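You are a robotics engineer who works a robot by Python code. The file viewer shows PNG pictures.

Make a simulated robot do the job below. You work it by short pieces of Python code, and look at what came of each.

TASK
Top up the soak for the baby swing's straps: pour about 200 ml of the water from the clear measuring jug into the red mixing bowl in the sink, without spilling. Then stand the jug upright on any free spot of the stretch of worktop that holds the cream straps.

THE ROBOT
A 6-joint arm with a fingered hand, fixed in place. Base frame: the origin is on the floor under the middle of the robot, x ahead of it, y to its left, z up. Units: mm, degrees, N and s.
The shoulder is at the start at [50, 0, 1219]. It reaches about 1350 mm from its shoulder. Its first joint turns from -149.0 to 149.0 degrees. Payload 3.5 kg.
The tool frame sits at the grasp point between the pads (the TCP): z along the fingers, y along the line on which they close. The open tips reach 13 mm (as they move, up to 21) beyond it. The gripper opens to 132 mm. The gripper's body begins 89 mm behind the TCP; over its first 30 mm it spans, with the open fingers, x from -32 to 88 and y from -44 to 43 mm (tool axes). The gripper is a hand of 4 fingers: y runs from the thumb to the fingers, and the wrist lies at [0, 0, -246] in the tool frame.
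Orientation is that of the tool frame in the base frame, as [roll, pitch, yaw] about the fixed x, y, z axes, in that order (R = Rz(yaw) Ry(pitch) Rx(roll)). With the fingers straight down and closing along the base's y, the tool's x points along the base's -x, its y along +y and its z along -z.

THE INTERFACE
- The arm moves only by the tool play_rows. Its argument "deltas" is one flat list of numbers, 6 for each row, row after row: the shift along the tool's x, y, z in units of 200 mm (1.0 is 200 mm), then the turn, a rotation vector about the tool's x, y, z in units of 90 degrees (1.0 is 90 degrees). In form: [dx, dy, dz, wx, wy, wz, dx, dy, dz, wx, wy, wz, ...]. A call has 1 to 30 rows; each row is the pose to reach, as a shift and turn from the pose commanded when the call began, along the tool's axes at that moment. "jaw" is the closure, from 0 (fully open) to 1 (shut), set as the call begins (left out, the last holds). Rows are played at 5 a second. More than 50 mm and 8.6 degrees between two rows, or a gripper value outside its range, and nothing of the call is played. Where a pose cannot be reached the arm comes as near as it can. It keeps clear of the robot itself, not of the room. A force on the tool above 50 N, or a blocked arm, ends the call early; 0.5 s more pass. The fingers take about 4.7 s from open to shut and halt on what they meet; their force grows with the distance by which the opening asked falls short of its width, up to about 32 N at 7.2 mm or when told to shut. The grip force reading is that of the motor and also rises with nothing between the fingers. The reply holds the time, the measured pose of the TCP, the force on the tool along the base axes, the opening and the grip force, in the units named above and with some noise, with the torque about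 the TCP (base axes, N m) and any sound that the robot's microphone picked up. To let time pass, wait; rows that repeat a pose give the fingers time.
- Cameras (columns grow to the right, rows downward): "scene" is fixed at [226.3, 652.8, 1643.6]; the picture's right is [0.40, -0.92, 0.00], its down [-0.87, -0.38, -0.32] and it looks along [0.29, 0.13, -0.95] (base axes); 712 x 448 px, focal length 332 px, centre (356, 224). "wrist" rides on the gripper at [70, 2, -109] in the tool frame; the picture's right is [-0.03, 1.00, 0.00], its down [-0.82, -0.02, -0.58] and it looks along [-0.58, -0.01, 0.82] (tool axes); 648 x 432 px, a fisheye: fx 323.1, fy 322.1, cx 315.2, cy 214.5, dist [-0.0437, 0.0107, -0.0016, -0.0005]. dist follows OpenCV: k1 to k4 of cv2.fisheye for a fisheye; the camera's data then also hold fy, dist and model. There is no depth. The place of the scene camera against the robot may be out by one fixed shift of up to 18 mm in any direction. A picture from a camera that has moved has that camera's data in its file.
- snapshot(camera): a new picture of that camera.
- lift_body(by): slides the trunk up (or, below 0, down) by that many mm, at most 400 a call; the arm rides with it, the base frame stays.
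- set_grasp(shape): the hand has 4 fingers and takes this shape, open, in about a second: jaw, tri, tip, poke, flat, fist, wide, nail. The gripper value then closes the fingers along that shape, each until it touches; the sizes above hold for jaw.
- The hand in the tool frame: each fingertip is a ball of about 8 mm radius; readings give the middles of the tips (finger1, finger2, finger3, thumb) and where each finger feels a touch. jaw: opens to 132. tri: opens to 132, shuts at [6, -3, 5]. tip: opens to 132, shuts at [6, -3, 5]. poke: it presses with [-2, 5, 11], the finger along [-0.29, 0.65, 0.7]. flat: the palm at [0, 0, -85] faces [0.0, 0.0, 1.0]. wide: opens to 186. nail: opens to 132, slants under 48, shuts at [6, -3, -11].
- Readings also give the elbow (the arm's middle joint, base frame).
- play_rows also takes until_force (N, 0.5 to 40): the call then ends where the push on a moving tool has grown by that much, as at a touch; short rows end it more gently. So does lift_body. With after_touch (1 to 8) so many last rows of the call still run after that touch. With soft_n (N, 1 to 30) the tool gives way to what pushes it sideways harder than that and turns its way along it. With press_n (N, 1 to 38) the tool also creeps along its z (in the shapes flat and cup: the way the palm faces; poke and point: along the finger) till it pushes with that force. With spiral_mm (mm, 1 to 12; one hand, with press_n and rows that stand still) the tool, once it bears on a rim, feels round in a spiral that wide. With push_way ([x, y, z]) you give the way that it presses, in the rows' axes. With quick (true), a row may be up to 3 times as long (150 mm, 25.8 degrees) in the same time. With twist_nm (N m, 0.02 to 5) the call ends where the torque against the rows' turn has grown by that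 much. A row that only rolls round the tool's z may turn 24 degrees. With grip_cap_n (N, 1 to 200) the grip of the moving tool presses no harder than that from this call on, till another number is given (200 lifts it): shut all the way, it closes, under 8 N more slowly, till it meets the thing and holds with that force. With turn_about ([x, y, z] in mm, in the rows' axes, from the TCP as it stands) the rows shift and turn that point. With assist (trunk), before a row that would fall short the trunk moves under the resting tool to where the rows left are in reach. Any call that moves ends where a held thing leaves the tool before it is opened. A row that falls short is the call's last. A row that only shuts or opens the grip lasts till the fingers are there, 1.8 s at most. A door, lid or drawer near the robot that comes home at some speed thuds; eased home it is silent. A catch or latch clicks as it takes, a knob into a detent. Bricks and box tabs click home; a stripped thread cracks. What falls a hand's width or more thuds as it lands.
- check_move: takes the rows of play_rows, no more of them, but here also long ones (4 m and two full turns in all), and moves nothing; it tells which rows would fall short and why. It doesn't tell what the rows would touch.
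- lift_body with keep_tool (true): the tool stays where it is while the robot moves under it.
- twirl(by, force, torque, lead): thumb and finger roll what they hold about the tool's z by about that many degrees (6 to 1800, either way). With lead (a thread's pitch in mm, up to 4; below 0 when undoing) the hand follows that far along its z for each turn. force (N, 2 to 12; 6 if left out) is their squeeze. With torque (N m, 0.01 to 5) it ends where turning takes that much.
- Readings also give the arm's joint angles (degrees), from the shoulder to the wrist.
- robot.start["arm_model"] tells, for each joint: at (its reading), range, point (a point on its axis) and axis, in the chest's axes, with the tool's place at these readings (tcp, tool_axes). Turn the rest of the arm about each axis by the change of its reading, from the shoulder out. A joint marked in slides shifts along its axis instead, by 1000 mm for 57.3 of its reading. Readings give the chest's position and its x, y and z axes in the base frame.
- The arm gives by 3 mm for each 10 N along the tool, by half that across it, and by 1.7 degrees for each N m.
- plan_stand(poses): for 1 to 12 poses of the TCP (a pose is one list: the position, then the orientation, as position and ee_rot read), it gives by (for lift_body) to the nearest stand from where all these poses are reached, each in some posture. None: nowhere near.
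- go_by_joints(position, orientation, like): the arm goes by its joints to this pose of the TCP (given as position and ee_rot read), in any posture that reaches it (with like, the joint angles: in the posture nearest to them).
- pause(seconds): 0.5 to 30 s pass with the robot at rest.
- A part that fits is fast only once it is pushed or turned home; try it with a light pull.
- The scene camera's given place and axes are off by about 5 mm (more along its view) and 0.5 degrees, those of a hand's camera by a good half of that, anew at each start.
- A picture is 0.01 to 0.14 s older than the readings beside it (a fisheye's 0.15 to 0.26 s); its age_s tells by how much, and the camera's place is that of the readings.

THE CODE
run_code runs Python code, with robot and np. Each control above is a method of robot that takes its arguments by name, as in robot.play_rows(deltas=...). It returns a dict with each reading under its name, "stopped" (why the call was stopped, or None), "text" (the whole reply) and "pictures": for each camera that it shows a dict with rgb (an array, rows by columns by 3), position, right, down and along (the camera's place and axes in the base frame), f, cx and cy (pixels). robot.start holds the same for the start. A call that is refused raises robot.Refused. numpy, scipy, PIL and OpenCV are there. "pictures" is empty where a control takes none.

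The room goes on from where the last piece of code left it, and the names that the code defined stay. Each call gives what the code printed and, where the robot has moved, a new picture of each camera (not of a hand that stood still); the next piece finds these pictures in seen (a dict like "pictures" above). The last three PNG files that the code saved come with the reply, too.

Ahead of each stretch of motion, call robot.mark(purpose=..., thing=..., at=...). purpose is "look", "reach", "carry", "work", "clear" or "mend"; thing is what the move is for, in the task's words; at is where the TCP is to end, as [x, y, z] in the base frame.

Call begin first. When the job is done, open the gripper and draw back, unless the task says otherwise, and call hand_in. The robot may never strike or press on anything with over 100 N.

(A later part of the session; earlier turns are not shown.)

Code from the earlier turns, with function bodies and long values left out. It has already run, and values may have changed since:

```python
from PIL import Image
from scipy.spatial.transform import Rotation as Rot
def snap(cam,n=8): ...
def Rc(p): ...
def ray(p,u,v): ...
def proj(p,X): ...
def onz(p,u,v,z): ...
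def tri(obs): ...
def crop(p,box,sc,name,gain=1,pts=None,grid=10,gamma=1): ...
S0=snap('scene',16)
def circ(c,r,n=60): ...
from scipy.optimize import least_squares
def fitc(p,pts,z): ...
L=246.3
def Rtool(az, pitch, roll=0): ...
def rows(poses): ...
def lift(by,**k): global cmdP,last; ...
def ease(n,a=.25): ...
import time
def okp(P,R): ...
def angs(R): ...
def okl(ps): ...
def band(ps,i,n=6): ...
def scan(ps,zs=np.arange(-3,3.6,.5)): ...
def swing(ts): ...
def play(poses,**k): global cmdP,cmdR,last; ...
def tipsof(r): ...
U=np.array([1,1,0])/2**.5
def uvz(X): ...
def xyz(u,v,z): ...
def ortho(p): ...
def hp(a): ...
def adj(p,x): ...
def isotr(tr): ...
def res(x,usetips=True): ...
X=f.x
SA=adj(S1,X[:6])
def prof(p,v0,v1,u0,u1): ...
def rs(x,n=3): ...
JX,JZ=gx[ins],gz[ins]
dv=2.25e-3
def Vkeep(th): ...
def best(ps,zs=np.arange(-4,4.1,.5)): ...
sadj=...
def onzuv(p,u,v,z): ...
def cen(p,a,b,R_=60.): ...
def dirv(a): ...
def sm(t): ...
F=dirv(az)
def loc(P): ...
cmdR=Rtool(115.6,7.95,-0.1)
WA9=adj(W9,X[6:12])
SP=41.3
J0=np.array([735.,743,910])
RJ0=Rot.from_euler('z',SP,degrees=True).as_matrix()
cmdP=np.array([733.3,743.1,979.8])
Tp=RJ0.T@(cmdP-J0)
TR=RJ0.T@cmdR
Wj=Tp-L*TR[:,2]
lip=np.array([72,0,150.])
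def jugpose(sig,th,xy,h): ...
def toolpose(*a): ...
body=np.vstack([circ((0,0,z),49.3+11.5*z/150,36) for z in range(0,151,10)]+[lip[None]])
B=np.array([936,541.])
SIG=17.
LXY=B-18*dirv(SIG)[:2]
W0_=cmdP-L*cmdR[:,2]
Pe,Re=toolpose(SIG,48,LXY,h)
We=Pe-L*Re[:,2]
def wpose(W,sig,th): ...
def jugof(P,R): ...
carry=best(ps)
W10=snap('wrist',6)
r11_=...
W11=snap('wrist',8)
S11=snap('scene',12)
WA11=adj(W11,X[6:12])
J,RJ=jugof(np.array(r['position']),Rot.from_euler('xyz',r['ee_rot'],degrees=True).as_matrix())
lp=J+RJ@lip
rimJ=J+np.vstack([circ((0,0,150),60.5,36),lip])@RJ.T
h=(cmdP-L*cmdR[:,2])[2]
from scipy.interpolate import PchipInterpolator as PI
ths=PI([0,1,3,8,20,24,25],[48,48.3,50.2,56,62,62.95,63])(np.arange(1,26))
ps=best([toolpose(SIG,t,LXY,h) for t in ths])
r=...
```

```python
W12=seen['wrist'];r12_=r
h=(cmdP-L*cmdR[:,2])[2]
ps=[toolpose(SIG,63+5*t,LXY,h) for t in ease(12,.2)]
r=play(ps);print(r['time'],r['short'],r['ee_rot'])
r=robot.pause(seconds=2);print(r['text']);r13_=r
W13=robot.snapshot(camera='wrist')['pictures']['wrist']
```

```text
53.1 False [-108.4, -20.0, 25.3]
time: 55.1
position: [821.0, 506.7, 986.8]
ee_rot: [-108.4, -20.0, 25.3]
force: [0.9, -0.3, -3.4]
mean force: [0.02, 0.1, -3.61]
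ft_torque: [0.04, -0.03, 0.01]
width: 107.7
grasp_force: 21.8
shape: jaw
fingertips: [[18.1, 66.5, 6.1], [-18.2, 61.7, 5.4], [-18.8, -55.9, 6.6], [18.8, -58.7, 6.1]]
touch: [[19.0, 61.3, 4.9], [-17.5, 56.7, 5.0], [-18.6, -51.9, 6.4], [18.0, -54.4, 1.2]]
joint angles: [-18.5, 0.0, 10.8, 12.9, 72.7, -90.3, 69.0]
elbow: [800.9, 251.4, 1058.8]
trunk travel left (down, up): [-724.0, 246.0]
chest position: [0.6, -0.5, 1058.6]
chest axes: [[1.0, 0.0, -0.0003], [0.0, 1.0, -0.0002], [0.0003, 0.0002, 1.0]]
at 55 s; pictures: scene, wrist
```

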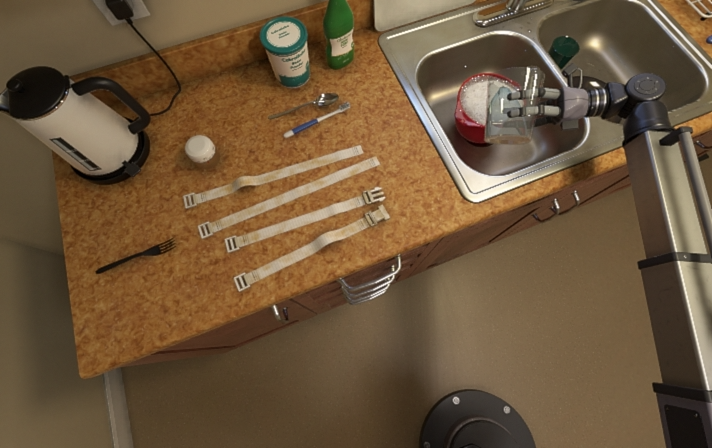

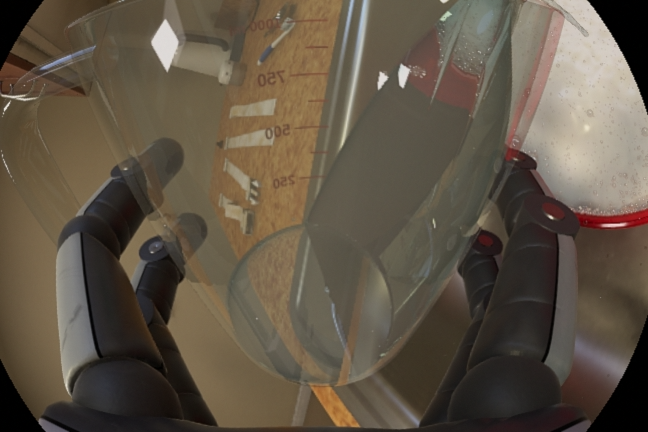

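```python
W14=snap('wrist',1);time.sleep(2);W14=snap('wrist',4)
def camJ(p,J,RJ):
    q=dict(p);q['position']=RJ.T@(p['position']-J)
    for k in('right','down','along'): q[k]=RJ.T@p[k]
    return q
CJ=camJ(WA9,J0,RJ0)
def hitcone(q,u,v,r0=48,k=10.7/150,far=True):
    o=q['position'];d=ray(q,u,v);a=d[0]**2+d[1]**2-(k*d[2])**2;b=2*(o[0]*d[0]+o[1]*d[1]-k*d[2]*(r0+k*o[2]));c=o[0]**2+o[1]**2-(r0+k*o[2])**2
    D=np.sqrt(max(b*b-4*a*c,0));return o+d*(-b+(D if far else -D))/(2*a)
marks={250:177,375:151.5,500:126.5,625:100,750:73.5,875:46.5,1000:20}
for m,v in marks.items():
    z=hitcone(CJ,320,v,r0=49.7)[2];print(m,round(z,1),round(np.interp(z,np.arange(3,150),[(JZ<q).sum()*dv for q in np.arange(3,150)])))
print('water0',hitcone(CJ,320,161),hitcone(CJ,320,349.5,far=False))
crop(W14,(200,0,620,400),3,'a.png',grid=20,gamma=.8,gain=1.8)
```

```text
250 39.1 278
375 55.5 414
500 70.4 543
625 85.1 675
750 99.1 806
875 112.9 940
1000 126.2 1074
water0 [14.  49.7 50.7] [-14.9 -49.   45.3]
at 55 s; pictures: a.png
```

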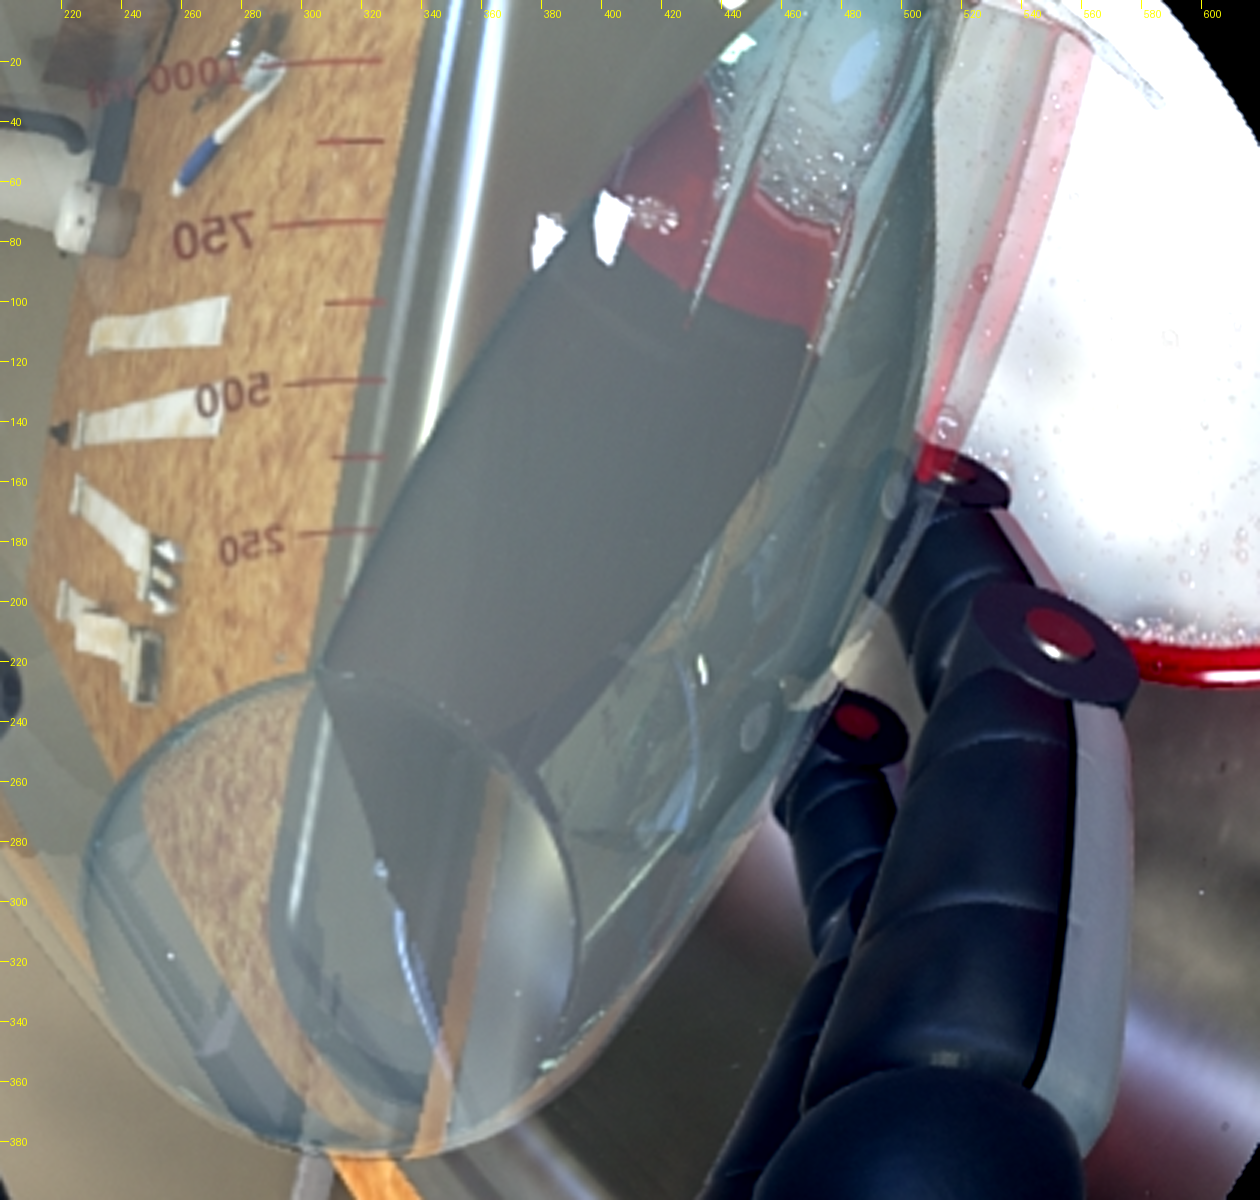

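```python
bot=[(227,298),(232,273),(250,246),(275,230),(304,223.5),(330,227),(365,246),(385,275),(392,310),(315,383)]
w0=[(195.5,255),(204,222),(235,187),(275,167),(320,161),(365,167),(405,187),(433,220),(441,255),(431,288),(400,322),(360,343),(320,349.5),(280,344),(240,324)]
def Vz(z,r0,k): return np.pi*((r0+k*z)**3-r0**3)/(3*k)/1000
def rs(x):
    q=adj(CJ,x[:6]);r0,k,zw=x[6:9];o=[]
    o+=[np.linalg.norm(onz(q,u,v,0)[:2])-r0 for u,v in bot]
    o+=[2*(np.linalg.norm(onz(q,u,v,zw)[:2])-r0-k*zw) for u,v in w0]
    o+=[(Vz(hitcone(q,320,v,r0+1.8,k)[2],r0,k)-m)/3 for m,v in marks.items()]
    return o+list(x[:3]/8)+list(x[3:6]/1.5)+[(k-.071)/.005]
f=least_squares(rs,[0,0,0,0,0,0,48,.071,45]);x=f.x;print(np.round(x,3).tolist(),f.fun)
QJ=adj(CJ,x[:6]);r0_,k_=x[6:8];V0=Vz(x[8],r0_,k_);print('V0',V0)
gx,gy,gz=np.meshgrid(np.arange(-60.75,61,1.5),np.arange(-60.75,61,1.5),np.arange(.5,146,1.),indexing='ij');ins=np.hypot(gx,gy)<r0_+k_*gz;GG=np.c_[gx[ins],gy[ins],gz[ins]]
def vol(far,botl,near):
    Pp=np.array([hitcone(QJ,u,v,r0_,k_) for u,v in far]+[onz(QJ,u,v,0) for u,v in botl]+[hitcone(QJ,u,v,r0_,k_,False) for u,v in near])
    c,*_=np.linalg.lstsq(np.c_[np.ones(len(Pp)),Pp[:,1:]],Pp[:,0],rcond=None)
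    print(Pp.round(1).tolist());print('plane',c.round(3).tolist(),'tilt',90-np.degrees(np.arctan(c[2])),'V',(GG[:,0]>c[0]+GG[:,1:]@c[1:]).sum()*dv)
vol([(305,222),(325,177),(350,133),(377,92),(410,47)],[(315,250),(326,288),(340,333),(350,360)],[])
vol([(287,226),(308,178),(335,128),(380,70),(420,28)],[(298,275),(312,315),(326,362)],[])
for q in(r11_,r12_,r13_):
    J,RJ=jugof(np.array(q['position']),Rot.from_euler('xyz',q['ee_rot'],degrees=True).as_matrix());print(np.degrees(np.arccos(RJ[2,2])),J+RJ@lip)
```

```text
[-4.075, -0.754, 6.882, -1.411, 2.002, -2.379, 46.664, 0.082, 46.762] [ 0.3  0.6  1.9  2.7  2.5  0.2 -4.1 -7.2 -5.8  3.5  1.6 -0.7 -3.6 -2.9
 -1.7  2.   3.5  3.   1.6 -0.8 -2.  -0.6  0.5  0.7 -0.2  0.8  1.5 -0.1
 -0.2 -0.7 -0.3  0.  -0.5 -0.1  0.9 -0.9  1.3 -1.6  2.2]
V0 346.9040070259196
[[5.9, 46.6, 3.6], [16.8, 46.7, 36.2], [27.6, 44.0, 64.4], [36.8, 39.4, 88.6], [45.9, 32.1, 113.5], [6.8, 27.0, 0.0], [5.6, 0.7, 0.0], [4.7, -26.4, 0.0], [4.8, -41.5, 0.0]]
plane [5.118, -0.0, 0.355] tilt 70.43439411484714 V 196.587
[[-5.3, 46.6, 2.9], [7.9, 48.9, 35.4], [20.9, 47.7, 66.0], [37.3, 40.1, 99.4], [48.1, 30.1, 123.0], [-6.7, 12.4, 0.0], [-5.8, -13.1, 0.0], [-6.2, -39.3, 0.0]]
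plane [-6.475, -0.019, 0.445] tilt 66.02637166094236 V 264.94649999999996
48.06440303378989 [919.2 535.8 985.4]
63.329372834444385 [917.1 535.1 955.9]
67.77681134356692 [918.7 535.9 949.4]
at 55 s; pictures: none, as the robot has not moved
```

```python
bot=[(227,298),(232,273),(250,246),(275,230),(304,223.5),(231,323),(300,381)]
f=least_squares(rs,[0,0,0,0,0,0,48,.071,45]);x=f.x;print(np.round(x,3).tolist(),f.fun)
QJ=adj(CJ,x[:6]);r0_,k_=x[6:8];V0=Vz(x[8],r0_,k_);print('V0',V0)
ins=np.hypot(gx,gy)<r0_+k_*gz;GG=np.c_[gx[ins],gy[ins],gz[ins]]
vol([(305,222),(325,177),(350,133),(377,92),(410,47)],[(315,250),(326,288),(340,333),(350,360)],[])
vol([(287,226),(308,178),(335,128),(380,70),(420,28)],[(298,275),(312,315),(326,362)],[])
for xl in(60,62,64,66):
    print(xl,[(t,round((GG[:,0]>xl-(146-GG[:,2])/np.tan(np.radians(t))).sum()*dv)) for t in(63.3,67.8,70,71,72,73)])
```

```text
[0.572, 4.452, 8.431, -0.137, 0.396, -0.381, 48.292, 0.064, 43.683] [-0.3  0.2  1.4  1.6  0.2 -0.2  2.1  0.6 -0.3 -1.   0.2 -0.4  0.7  0.3
  0.   0.2 -0.7 -1.   0.4  0.9  0.2 -1.5 -1.7  0.5 -0.2  0.3 -0.1  0.2
  0.   0.1  0.6  1.1 -0.1  0.3 -0.3 -1.5]
V0 338.82728895768406
[[5.1, 48.1, 1.3], [17.4, 47.3, 33.4], [29.1, 43.4, 61.5], [38.9, 37.1, 85.5], [47.9, 27.6, 110.1], [5.2, 26.1, 0.0], [3.7, -0.3, 0.0], [2.5, -27.1, 0.0], [2.5, -41.9, 0.0]]
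plane [3.578, 0.026, 0.397] tilt 68.35729117592007 V 193.635
[[-6.1, 48.0, 1.2], [8.4, 49.7, 33.0], [22.5, 47.2, 63.3], [39.7, 37.3, 96.4], [50.1, 24.8, 119.5], [-8.2, 11.9, 0.0], [-7.5, -13.7, 0.0], [-8.1, -39.6, 0.0]]
plane [-7.725, 0.008, 0.483] tilt 64.23172197511265 V 261.63225
60 [(63.3, 313), (67.8, 220), (70, 179), (71, 161), (72, 144), (73, 128)]
62 [(63.3, 290), (67.8, 199), (70, 159), (71, 142), (72, 126), (73, 110)]
64 [(63.3, 267), (67.8, 179), (70, 140), (71, 124), (72, 108), (73, 93)]
66 [(63.3, 246), (67.8, 160), (70, 123), (71, 107), (72, 92), (73, 78)]
at 55 s; pictures: none, as the robot has not moved
```

```python
h=(cmdP-L*cmdR[:,2])[2]
ps=[toolpose(SIG,68+3.6*t,LXY,h) for t in ease(10,.2)]
r=play(ps);print(r['time'],r['short'],r['ee_rot'])
r=robot.pause(seconds=2);print(r['text']);r15_=r
W15=snap('wrist',3)
J,RJ=jugof(np.array(r['position']),Rot.from_euler('xyz',r['ee_rot'],degrees=True).as_matrix());print(np.degrees(np.arccos(RJ[2,2])),J+RJ@lip)
crop(W15,(200,0,620,400),3,'a.png',grid=20,gamma=.8,gain=1.8)
```

```text
57.3 False [-108.0, -16.4, 25.1]
time: 59.3
position: [824.1, 507.3, 986.1]
ee_rot: [-108.1, -16.4, 25.1]
force: [0.7, 0.8, -2.5]
mean force: [0.14, 0.01, -2.77]
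ft_torque: [0.01, -0.03, -0.01]
width: 107.7
grasp_force: 21.9
shape: jaw
fingertips: [[18.1, 66.5, 6.1], [-18.2, 61.7, 5.4], [-18.8, -55.9, 6.6], [18.8, -58.7, 6.1]]
touch: [[18.2, 62.2, 5.7], [-18.3, 57.9, 4.7], [-17.9, -52.5, 6.3], [18.1, -54.6, 3.0]]
joint angles: [-18.5, 0.0, 11.0, 13.1, 72.8, -91.3, 72.5]
elbow: [807.3, 250.6, 1058.5]
trunk travel left (down, up): [-724.0, 246.0]
chest position: [0.6, -0.5, 1058.6]
chest axes: [[1.0, 0.0, -0.0002], [0.0, 1.0, -0.0001], [0.0002, 0.0001, 1.0]]
71.38107307949285 [919.4 535.4 942.3]
at 59 s; pictures: scene, wrist, a.png
```

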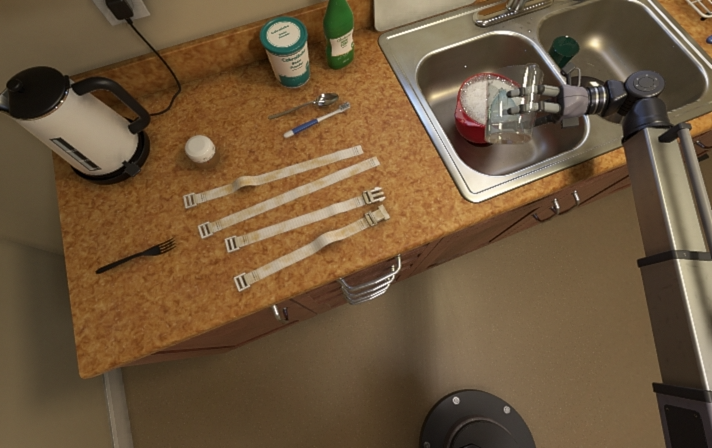

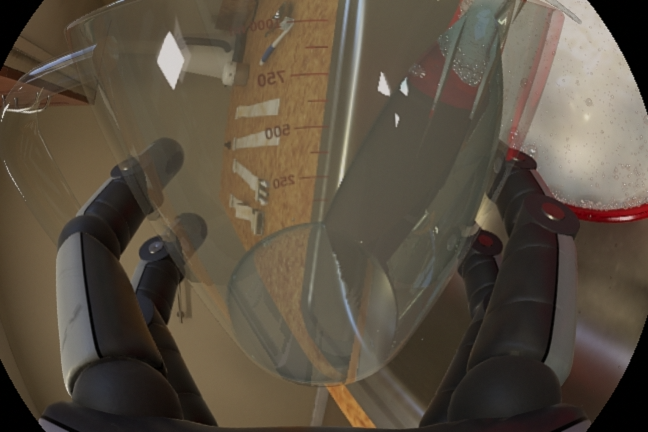

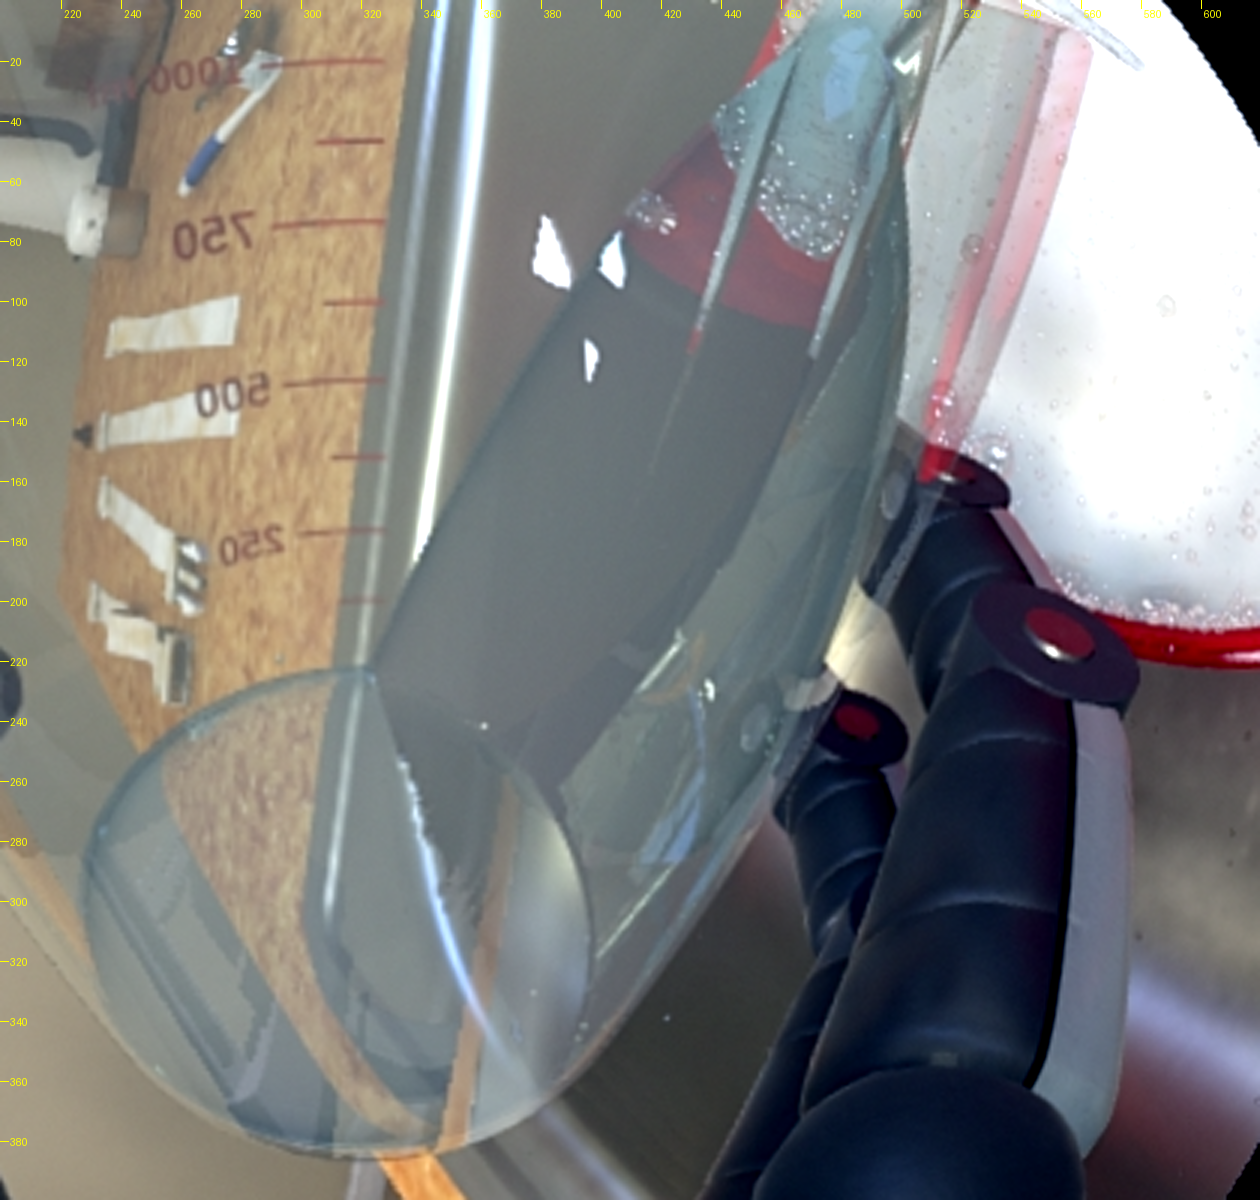

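```python
def volv(far,botl):
    Pp=np.array([hitcone(QJ,u,v,r0_,k_) for u,v in far]+[onz(QJ,u,v,0) for u,v in botl])
    c,*_=np.linalg.lstsq(np.c_[np.ones(len(Pp)),Pp[:,1:]],Pp[:,0],rcond=None);return (GG[:,0]>c[0]+GG[:,1:]@c[1:]).sum()*dv
Vn=volv([(323,222),(342,177),(367,133),(392,93),(432,47)],[(332,250),(342,288),(355,330),(367,355)]);print('left',Vn,'poured',V0-Vn)
if V0-Vn>182:
    W0_=cmdP-L*cmdR[:,2];h=W0_[2]
    RJe=Rot.from_euler('z',SP,degrees=True).as_matrix();We=np.array([735.,772,0])+RJe@Wj;We[2]=h
    ps=[];e=ease(19,.3)
    for i in range(30):
        th=71.6*(1-e[min(i,18)]);a=sm((i+1-10)/20)
        P,R=toolpose(SIG,th,LXY,h);Wp=P-L*R[:,2]
        ps.append(wpose(Wp+(We-Wp)*a,SIG+(SP-SIG)*a,th))
        J,RJ=jugof(*ps[-1]);Qx=J+body@RJ.T;Q=uvz(Qx)
        ov=Q[Q[:,1]>-105];ob=Qx[np.linalg.norm(Qx[:,:2]-B,axis=1)<122]
        assert (not len(ov) or ov[:,2].min()>935) and (not len(ob) or ob[:,2].min()>900),i
    print(rows(ps)[1]);ps=best(ps)
    if ps:
        robot.mark(purpose='carry',thing='clear measuring jug',at=[float(x) for x in ps[-1][0]])
        r=play(ps);print(r['text'])
        W16=snap('wrist',8);S16=snap('scene',12)
        crop(W16,(180,100,460,400),4,'a.png',grid=10,gain=1.8)
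        crop(sadj(S16),(340,20,560,190),5,'b.png')
```

```text
left 138.71699999999998 poured 200.11028895768408
[np.float64(21.15537487454127), np.float64(5.44192047156795)]
ok dz [-2.5, -2.0, -1.5, -1.0, -0.5, 0.0, 0.5, 1.0, 1.5, 2.0]
time: 65.8
position: [732.0, 771.1, 1025.1]
ee_rot: [179.3, -82.2, 116.5]
force: [-0.4, 0.4, -3.0]
ft_torque: [-0.02, 0.04, 0.01]
width: 107.5
grasp_force: 21.6
shape: jaw
fingertips: [[18.1, 66.5, 6.1], [-17.7, 61.4, 6.5], [-17.9, -57.3, 6.1], [18.9, -59.2, 5.5]]
touch: [[18.9, 62.1, 4.7], [-18.2, 57.3, 5.4], [-17.9, -52.4, 6.1], [18.9, -53.6, 2.9]]
joint angles: [-35.0, 0.0, 12.9, 14.7, 82.1, -80.9, 1.1]
elbow: [759.2, 493.2, 1057.3]
joints allow a turn about the tool's z of: [170.0, -170.0]
trunk travel left (down, up): [-724.0, 246.0]
chest position: [0.7, 0.5, 1057.2]
chest axes: [[1.0, 0.0, -0.0002], [0.0, 1.0, -0.0002], [0.0002, 0.0002, 1.0]]
at 66 s; pictures: scene, wrist, a.png, b.png
```

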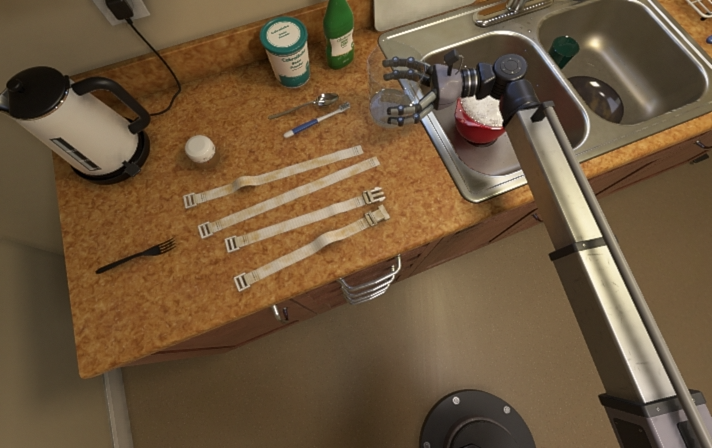

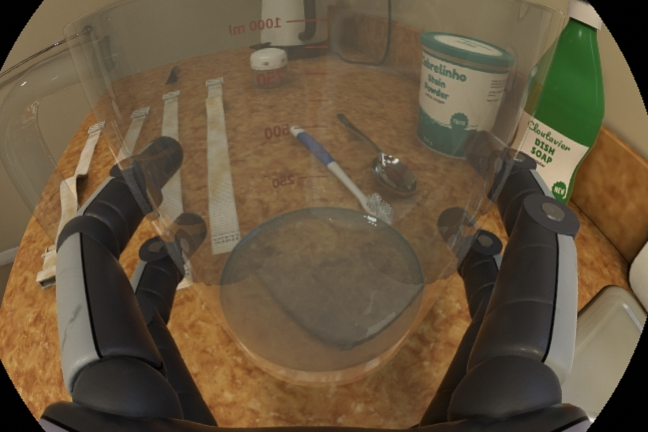

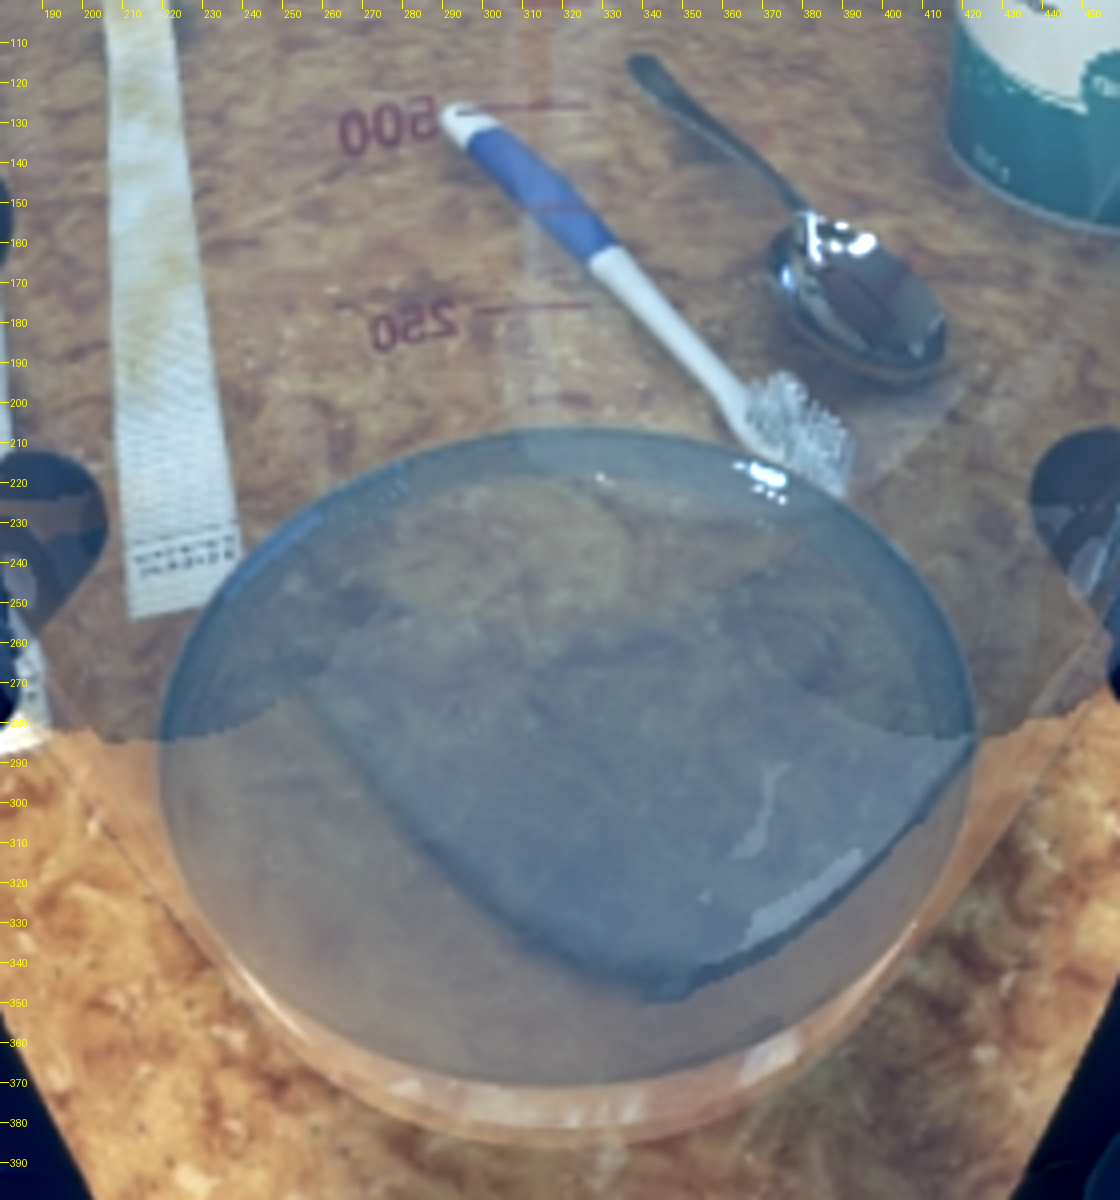

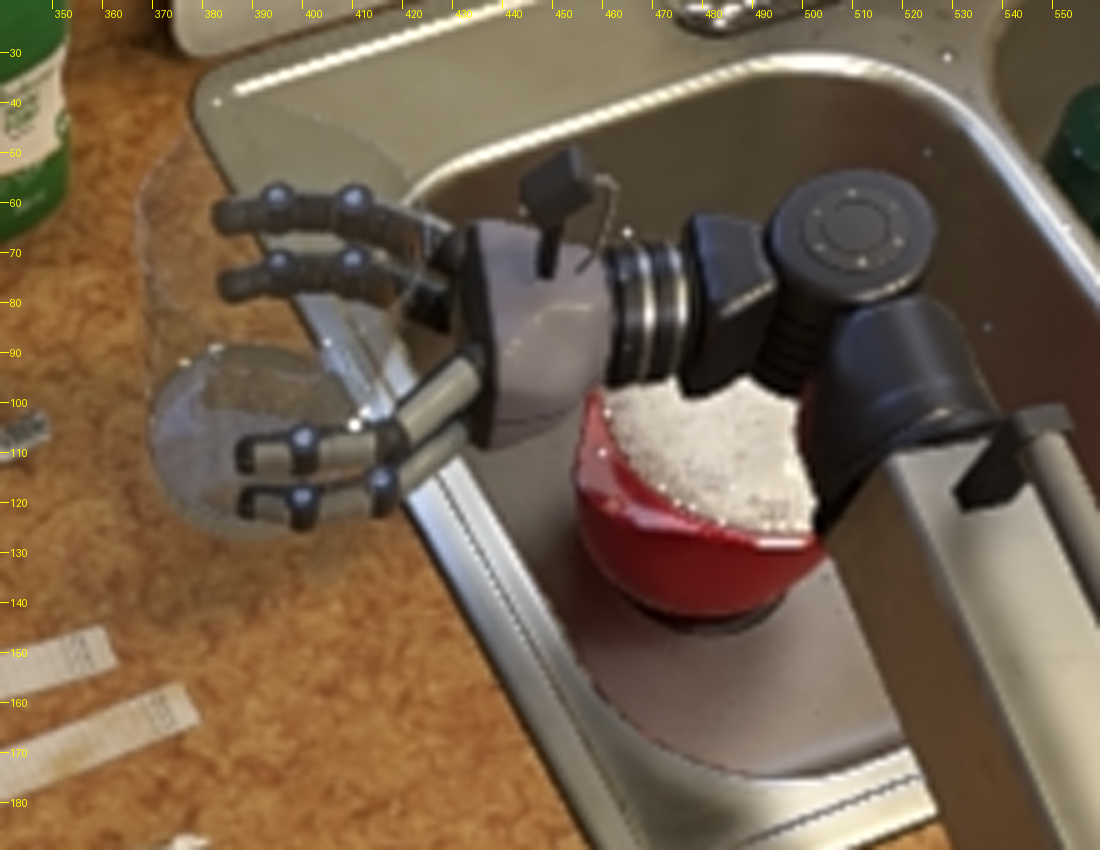

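```python
far=[(232,252),(255,227),(285,211.5),(320,206.3),(355,210),(385,224),(410,250)];near=[(235,333),(260,355),(290,367.5),(320,371),(350,368),(380,355),(405,335)]
print(np.array([hitcone(QJ,u,v,r0_,k_) for u,v in far]),np.array([hitcone(QJ,u,v,r0_,k_,False) for u,v in near]))
allp=far+near+[(219,289),(423.3,285)]
f=least_squares(lambda z:[np.linalg.norm(onz(QJ,u,v,z[0])[:2])-r0_-k_*z[0] for u,v in allp],[15]);print(f.x,f.fun,Vz(f.x[0],r0_,k_))
print(hitcone(QJ,320,199.5,r0_+1.8,k_),Vz(hitcone(QJ,320,199.5,r0_+1.8,k_)[2],r0_,k_))
print(robot.snapshot(camera='wrist').keys())
```

```text
[[-40.   28.2  10.6]
 [-25.1  42.1  11.7]
 [ -6.3  48.7  12.7]
 [ 14.3  47.   12.8]
 [ 32.4  37.   13.9]
 [ 44.3  21.4  14.1]
 [ 49.2  -0.2  14.3]] [[-43.1 -24.3  19.1]
 [-35.1 -34.5  14.3]
 [-24.3 -42.7  13.7]
 [-13.1 -47.4  13.5]
 [ -0.8 -49.   11.3]
 [ 13.5 -47.    9.8]
 [ 28.3 -41.4   8.5]]
[13.1] [-1.7 -1.3 -0.4 -0.3  0.9  1.   0.8 -0.2 -0.2 -0.2 -0.1  0.4  0.5  1.3
 -0.2  2.1] 97.32828467548116
[14.9 48.9 16.3] 122.34321400108229
dict_keys(['stopped', 'text', 'taken', 'pictures'])
at 66 s; pictures: none, as the robot has not moved
```

```python
robot.mark(purpose='look',thing='clear measuring jug',at=[float(x) for x in cmdP])
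r=robot.pause(seconds=4);print(r['text'])
W17=snap('wrist',8)
crop(W17,(180,100,460,400),4,'a.png',grid=10,gain=1.8)
crop(W10,(180,100,460,400),4,'b.png',grid=10,gain=1.8)
```

```text
time: 69.8
position: [732.2, 770.9, 1025.1]
ee_rot: [179.4, -82.2, 116.5]
force: [0.1, 0.0, -2.5]
mean force: [0.01, 0.11, -2.51]
ft_torque: [0.02, 0.0, 0.02]
width: 107.5
grasp_force: 22.4
shape: jaw
fingertips: [[18.1, 66.5, 6.1], [-17.7, 61.4, 6.5], [-17.9, -57.3, 6.1], [18.9, -59.2, 5.5]]
touch: [[18.8, 61.9, 5.1], [-18.3, 56.9, 5.6], [-17.4, -51.9, 5.1], [18.7, -54.0, 2.0]]
joint angles: [-35.0, 0.0, 12.9, 14.7, 82.1, -80.9, 1.2]
elbow: [759.2, 493.2, 1057.3]
trunk travel left (down, up): [-724.0, 246.0]
chest position: [0.7, 0.5, 1057.2]
chest axes: [[1.0, 0.0, -0.0002], [0.0, 1.0, -0.0002], [0.0002, 0.0002, 1.0]]
at 70 s; pictures: scene, wrist, a.png, b.png
```

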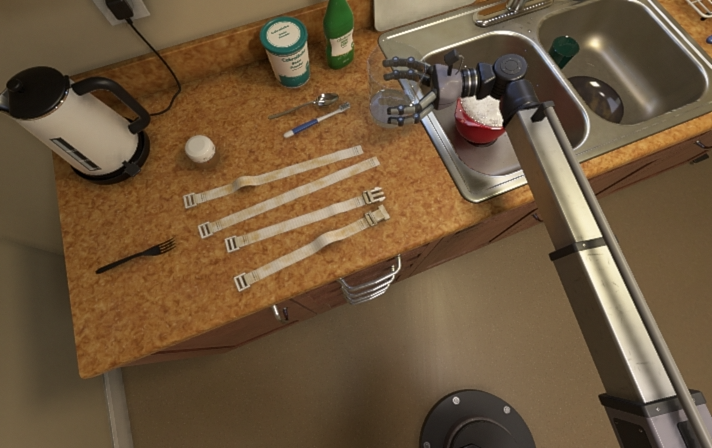

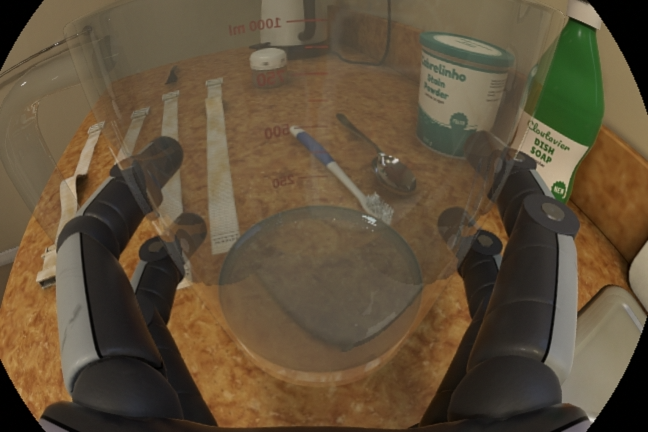

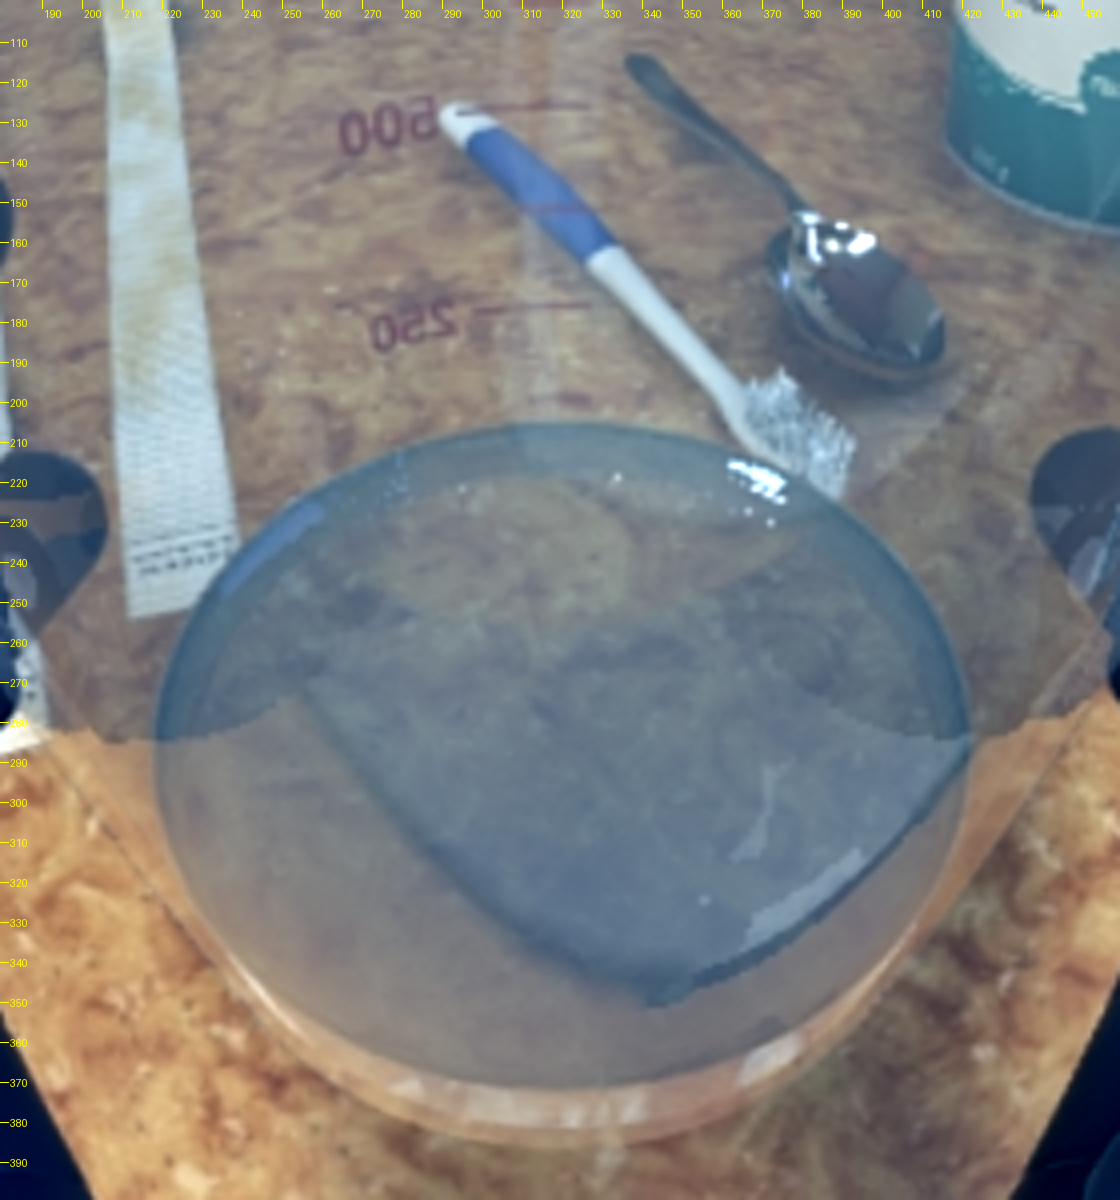

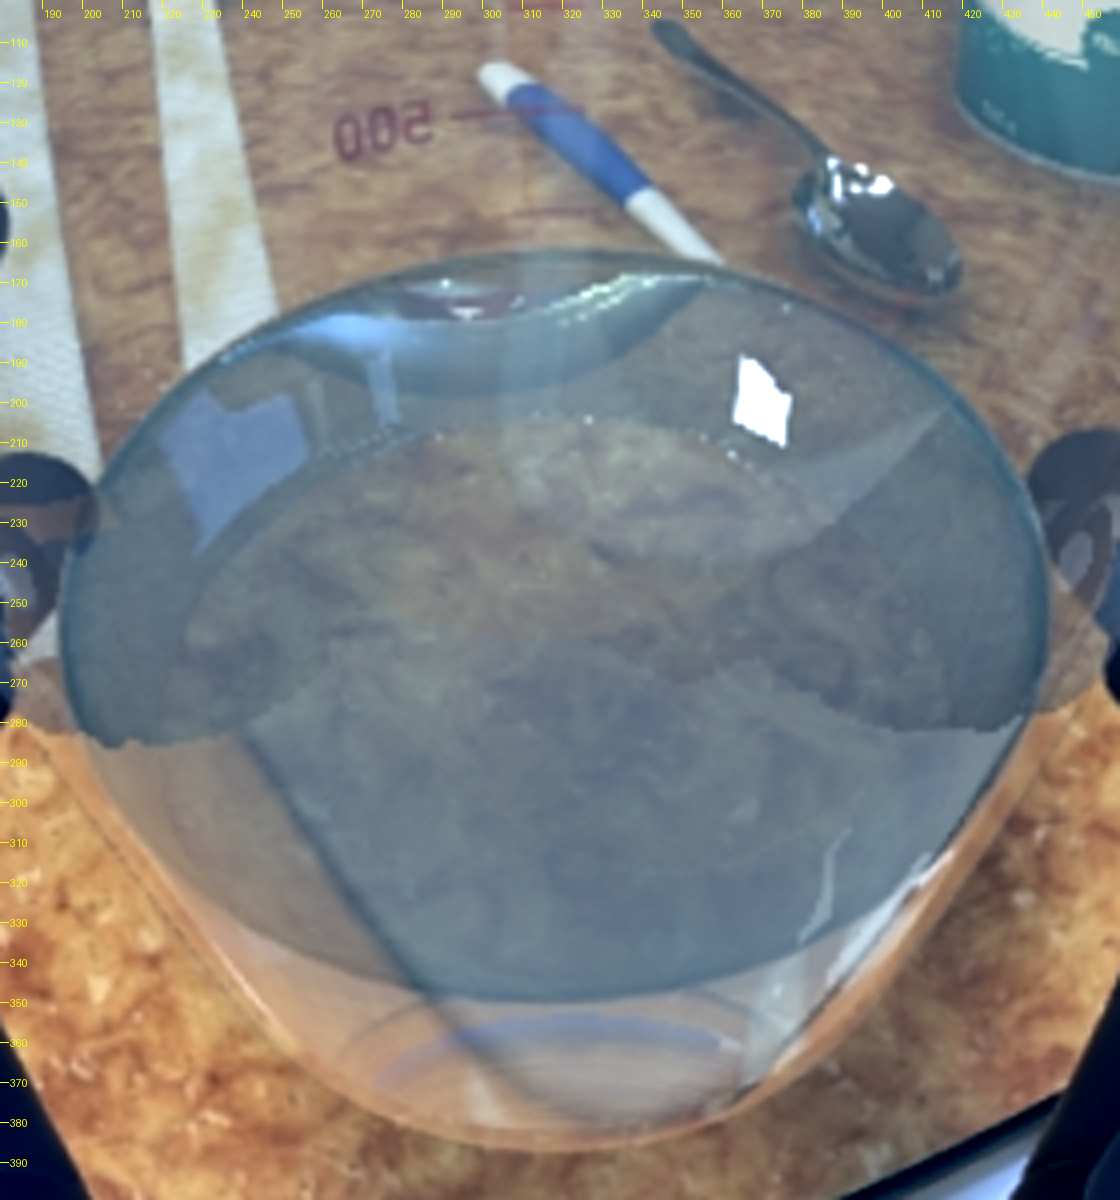

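```python
robot.mark(purpose='carry',thing='clear measuring jug',at=[732,771,979])
r=lift(-46,until_force=4);print(r['text'])
```

```text
time: 73.1
position: [731.2, 772.6, 979.8]
ee_rot: [179.4, -82.2, 116.5]
force: [0.4, -0.2, -1.4]
ft_torque: [-0.04, 0.03, 0.04]
width: 107.5
grasp_force: 22.3
shape: jaw
fingertips: [[18.1, 66.5, 6.1], [-17.7, 61.4, 6.5], [-17.9, -57.3, 6.1], [18.9, -59.2, 5.5]]
touch: [[19.1, 62.1, 5.2], [-18.3, 57.0, 5.0], [-17.5, -52.2, 6.5], [18.7, -54.2, 1.4]]
joint angles: [-35.0, 0.0, 12.9, 14.7, 82.2, -80.8, 1.2]
elbow: [757.1, 493.5, 1012.0]
trunk travel left (down, up): [-678.0, 292.0]
chest position: [0.1, -0.5, 1014.3]
chest axes: [[1.0, 0.0, -0.0001], [0.0, 1.0, -0.0001], [0.0001, 0.0001, 1.0]]
at 73 s; pictures: scene, wrist
```

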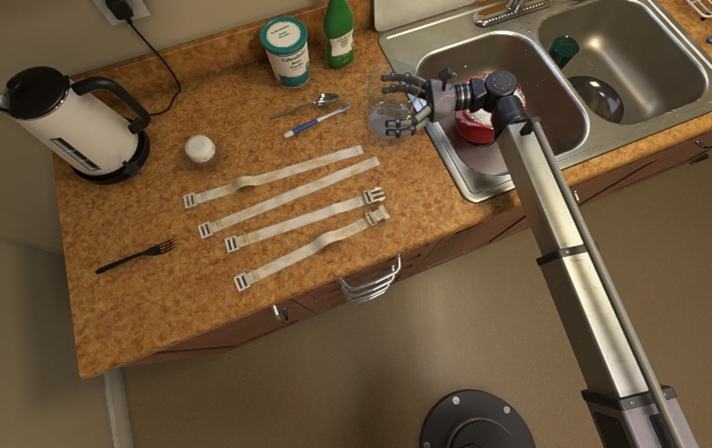

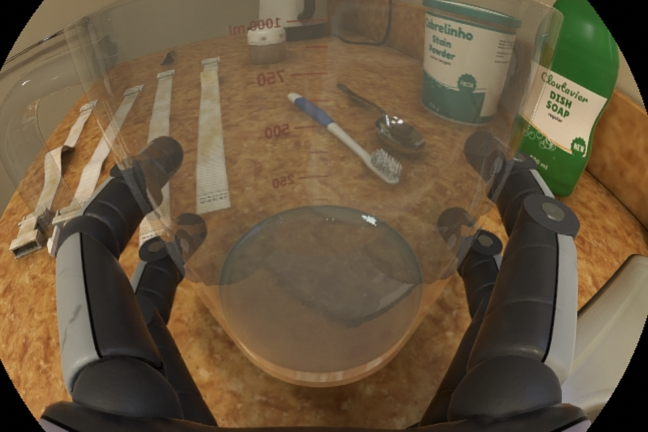

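```python
ps=[]
for i in range(22):
    t=(i+1)/22;ps.append((cmdP-165*F*sm(t/.7)-170*U*sm((t-.42)/.58),cmdR))
print(rows(ps)[1]);ps=best(ps)
if ps:
    robot.mark(purpose='clear',thing='clear measuring jug',at=[float(x) for x in ps[-1][0]])
    r=play([(cmdP,cmdR)]*2+ps,jaw=0.03);print(r['text'])
S18=snap('scene',16)
crop(sadj(S18),(330,20,600,210),5,'a.png',gamma=.8)
crop(sadj(S0),(330,20,600,210),5,'b.png',gamma=.8)
```

```text
[np.float64(21.088781973324682), 0]
ok dz [-3.0, -2.5, -2.0, -1.5, -1.0, -0.5, 0.0, 0.5, 1.0, 1.5, 2.0]
time: 79.3
position: [684.1, 502.4, 978.8]
ee_rot: [179.4, -82.0, 116.5]
force: [-0.1, -0.4, -0.8]
ft_torque: [0.02, 0.0, 0.02]
width: 129.6
grasp_force: 0.0
shape: jaw
fingertips: [[17.2, 72.2, 4.6], [-18.3, 71.9, 5.7], [-17.7, -72.6, 5.9], [19.3, -72.0, 6.2]]
joint angles: [-20.9, 0.0, 8.1, 9.8, 82.0, -94.9, -0.8]
elbow: [699.9, 246.8, 1014.7]
joints allow a turn about the tool's z of: [170.0, -170.0]
trunk travel left (down, up): [-678.0, 292.0]
chest position: [-0.0, -0.6, 1014.3]
chest axes: [[1.0, 0.0, 0.0], [0.0, 1.0, 0.0], [0.0, 0.0, 1.0]]
at 79 s; pictures: scene, wrist, a.png, b.png
```

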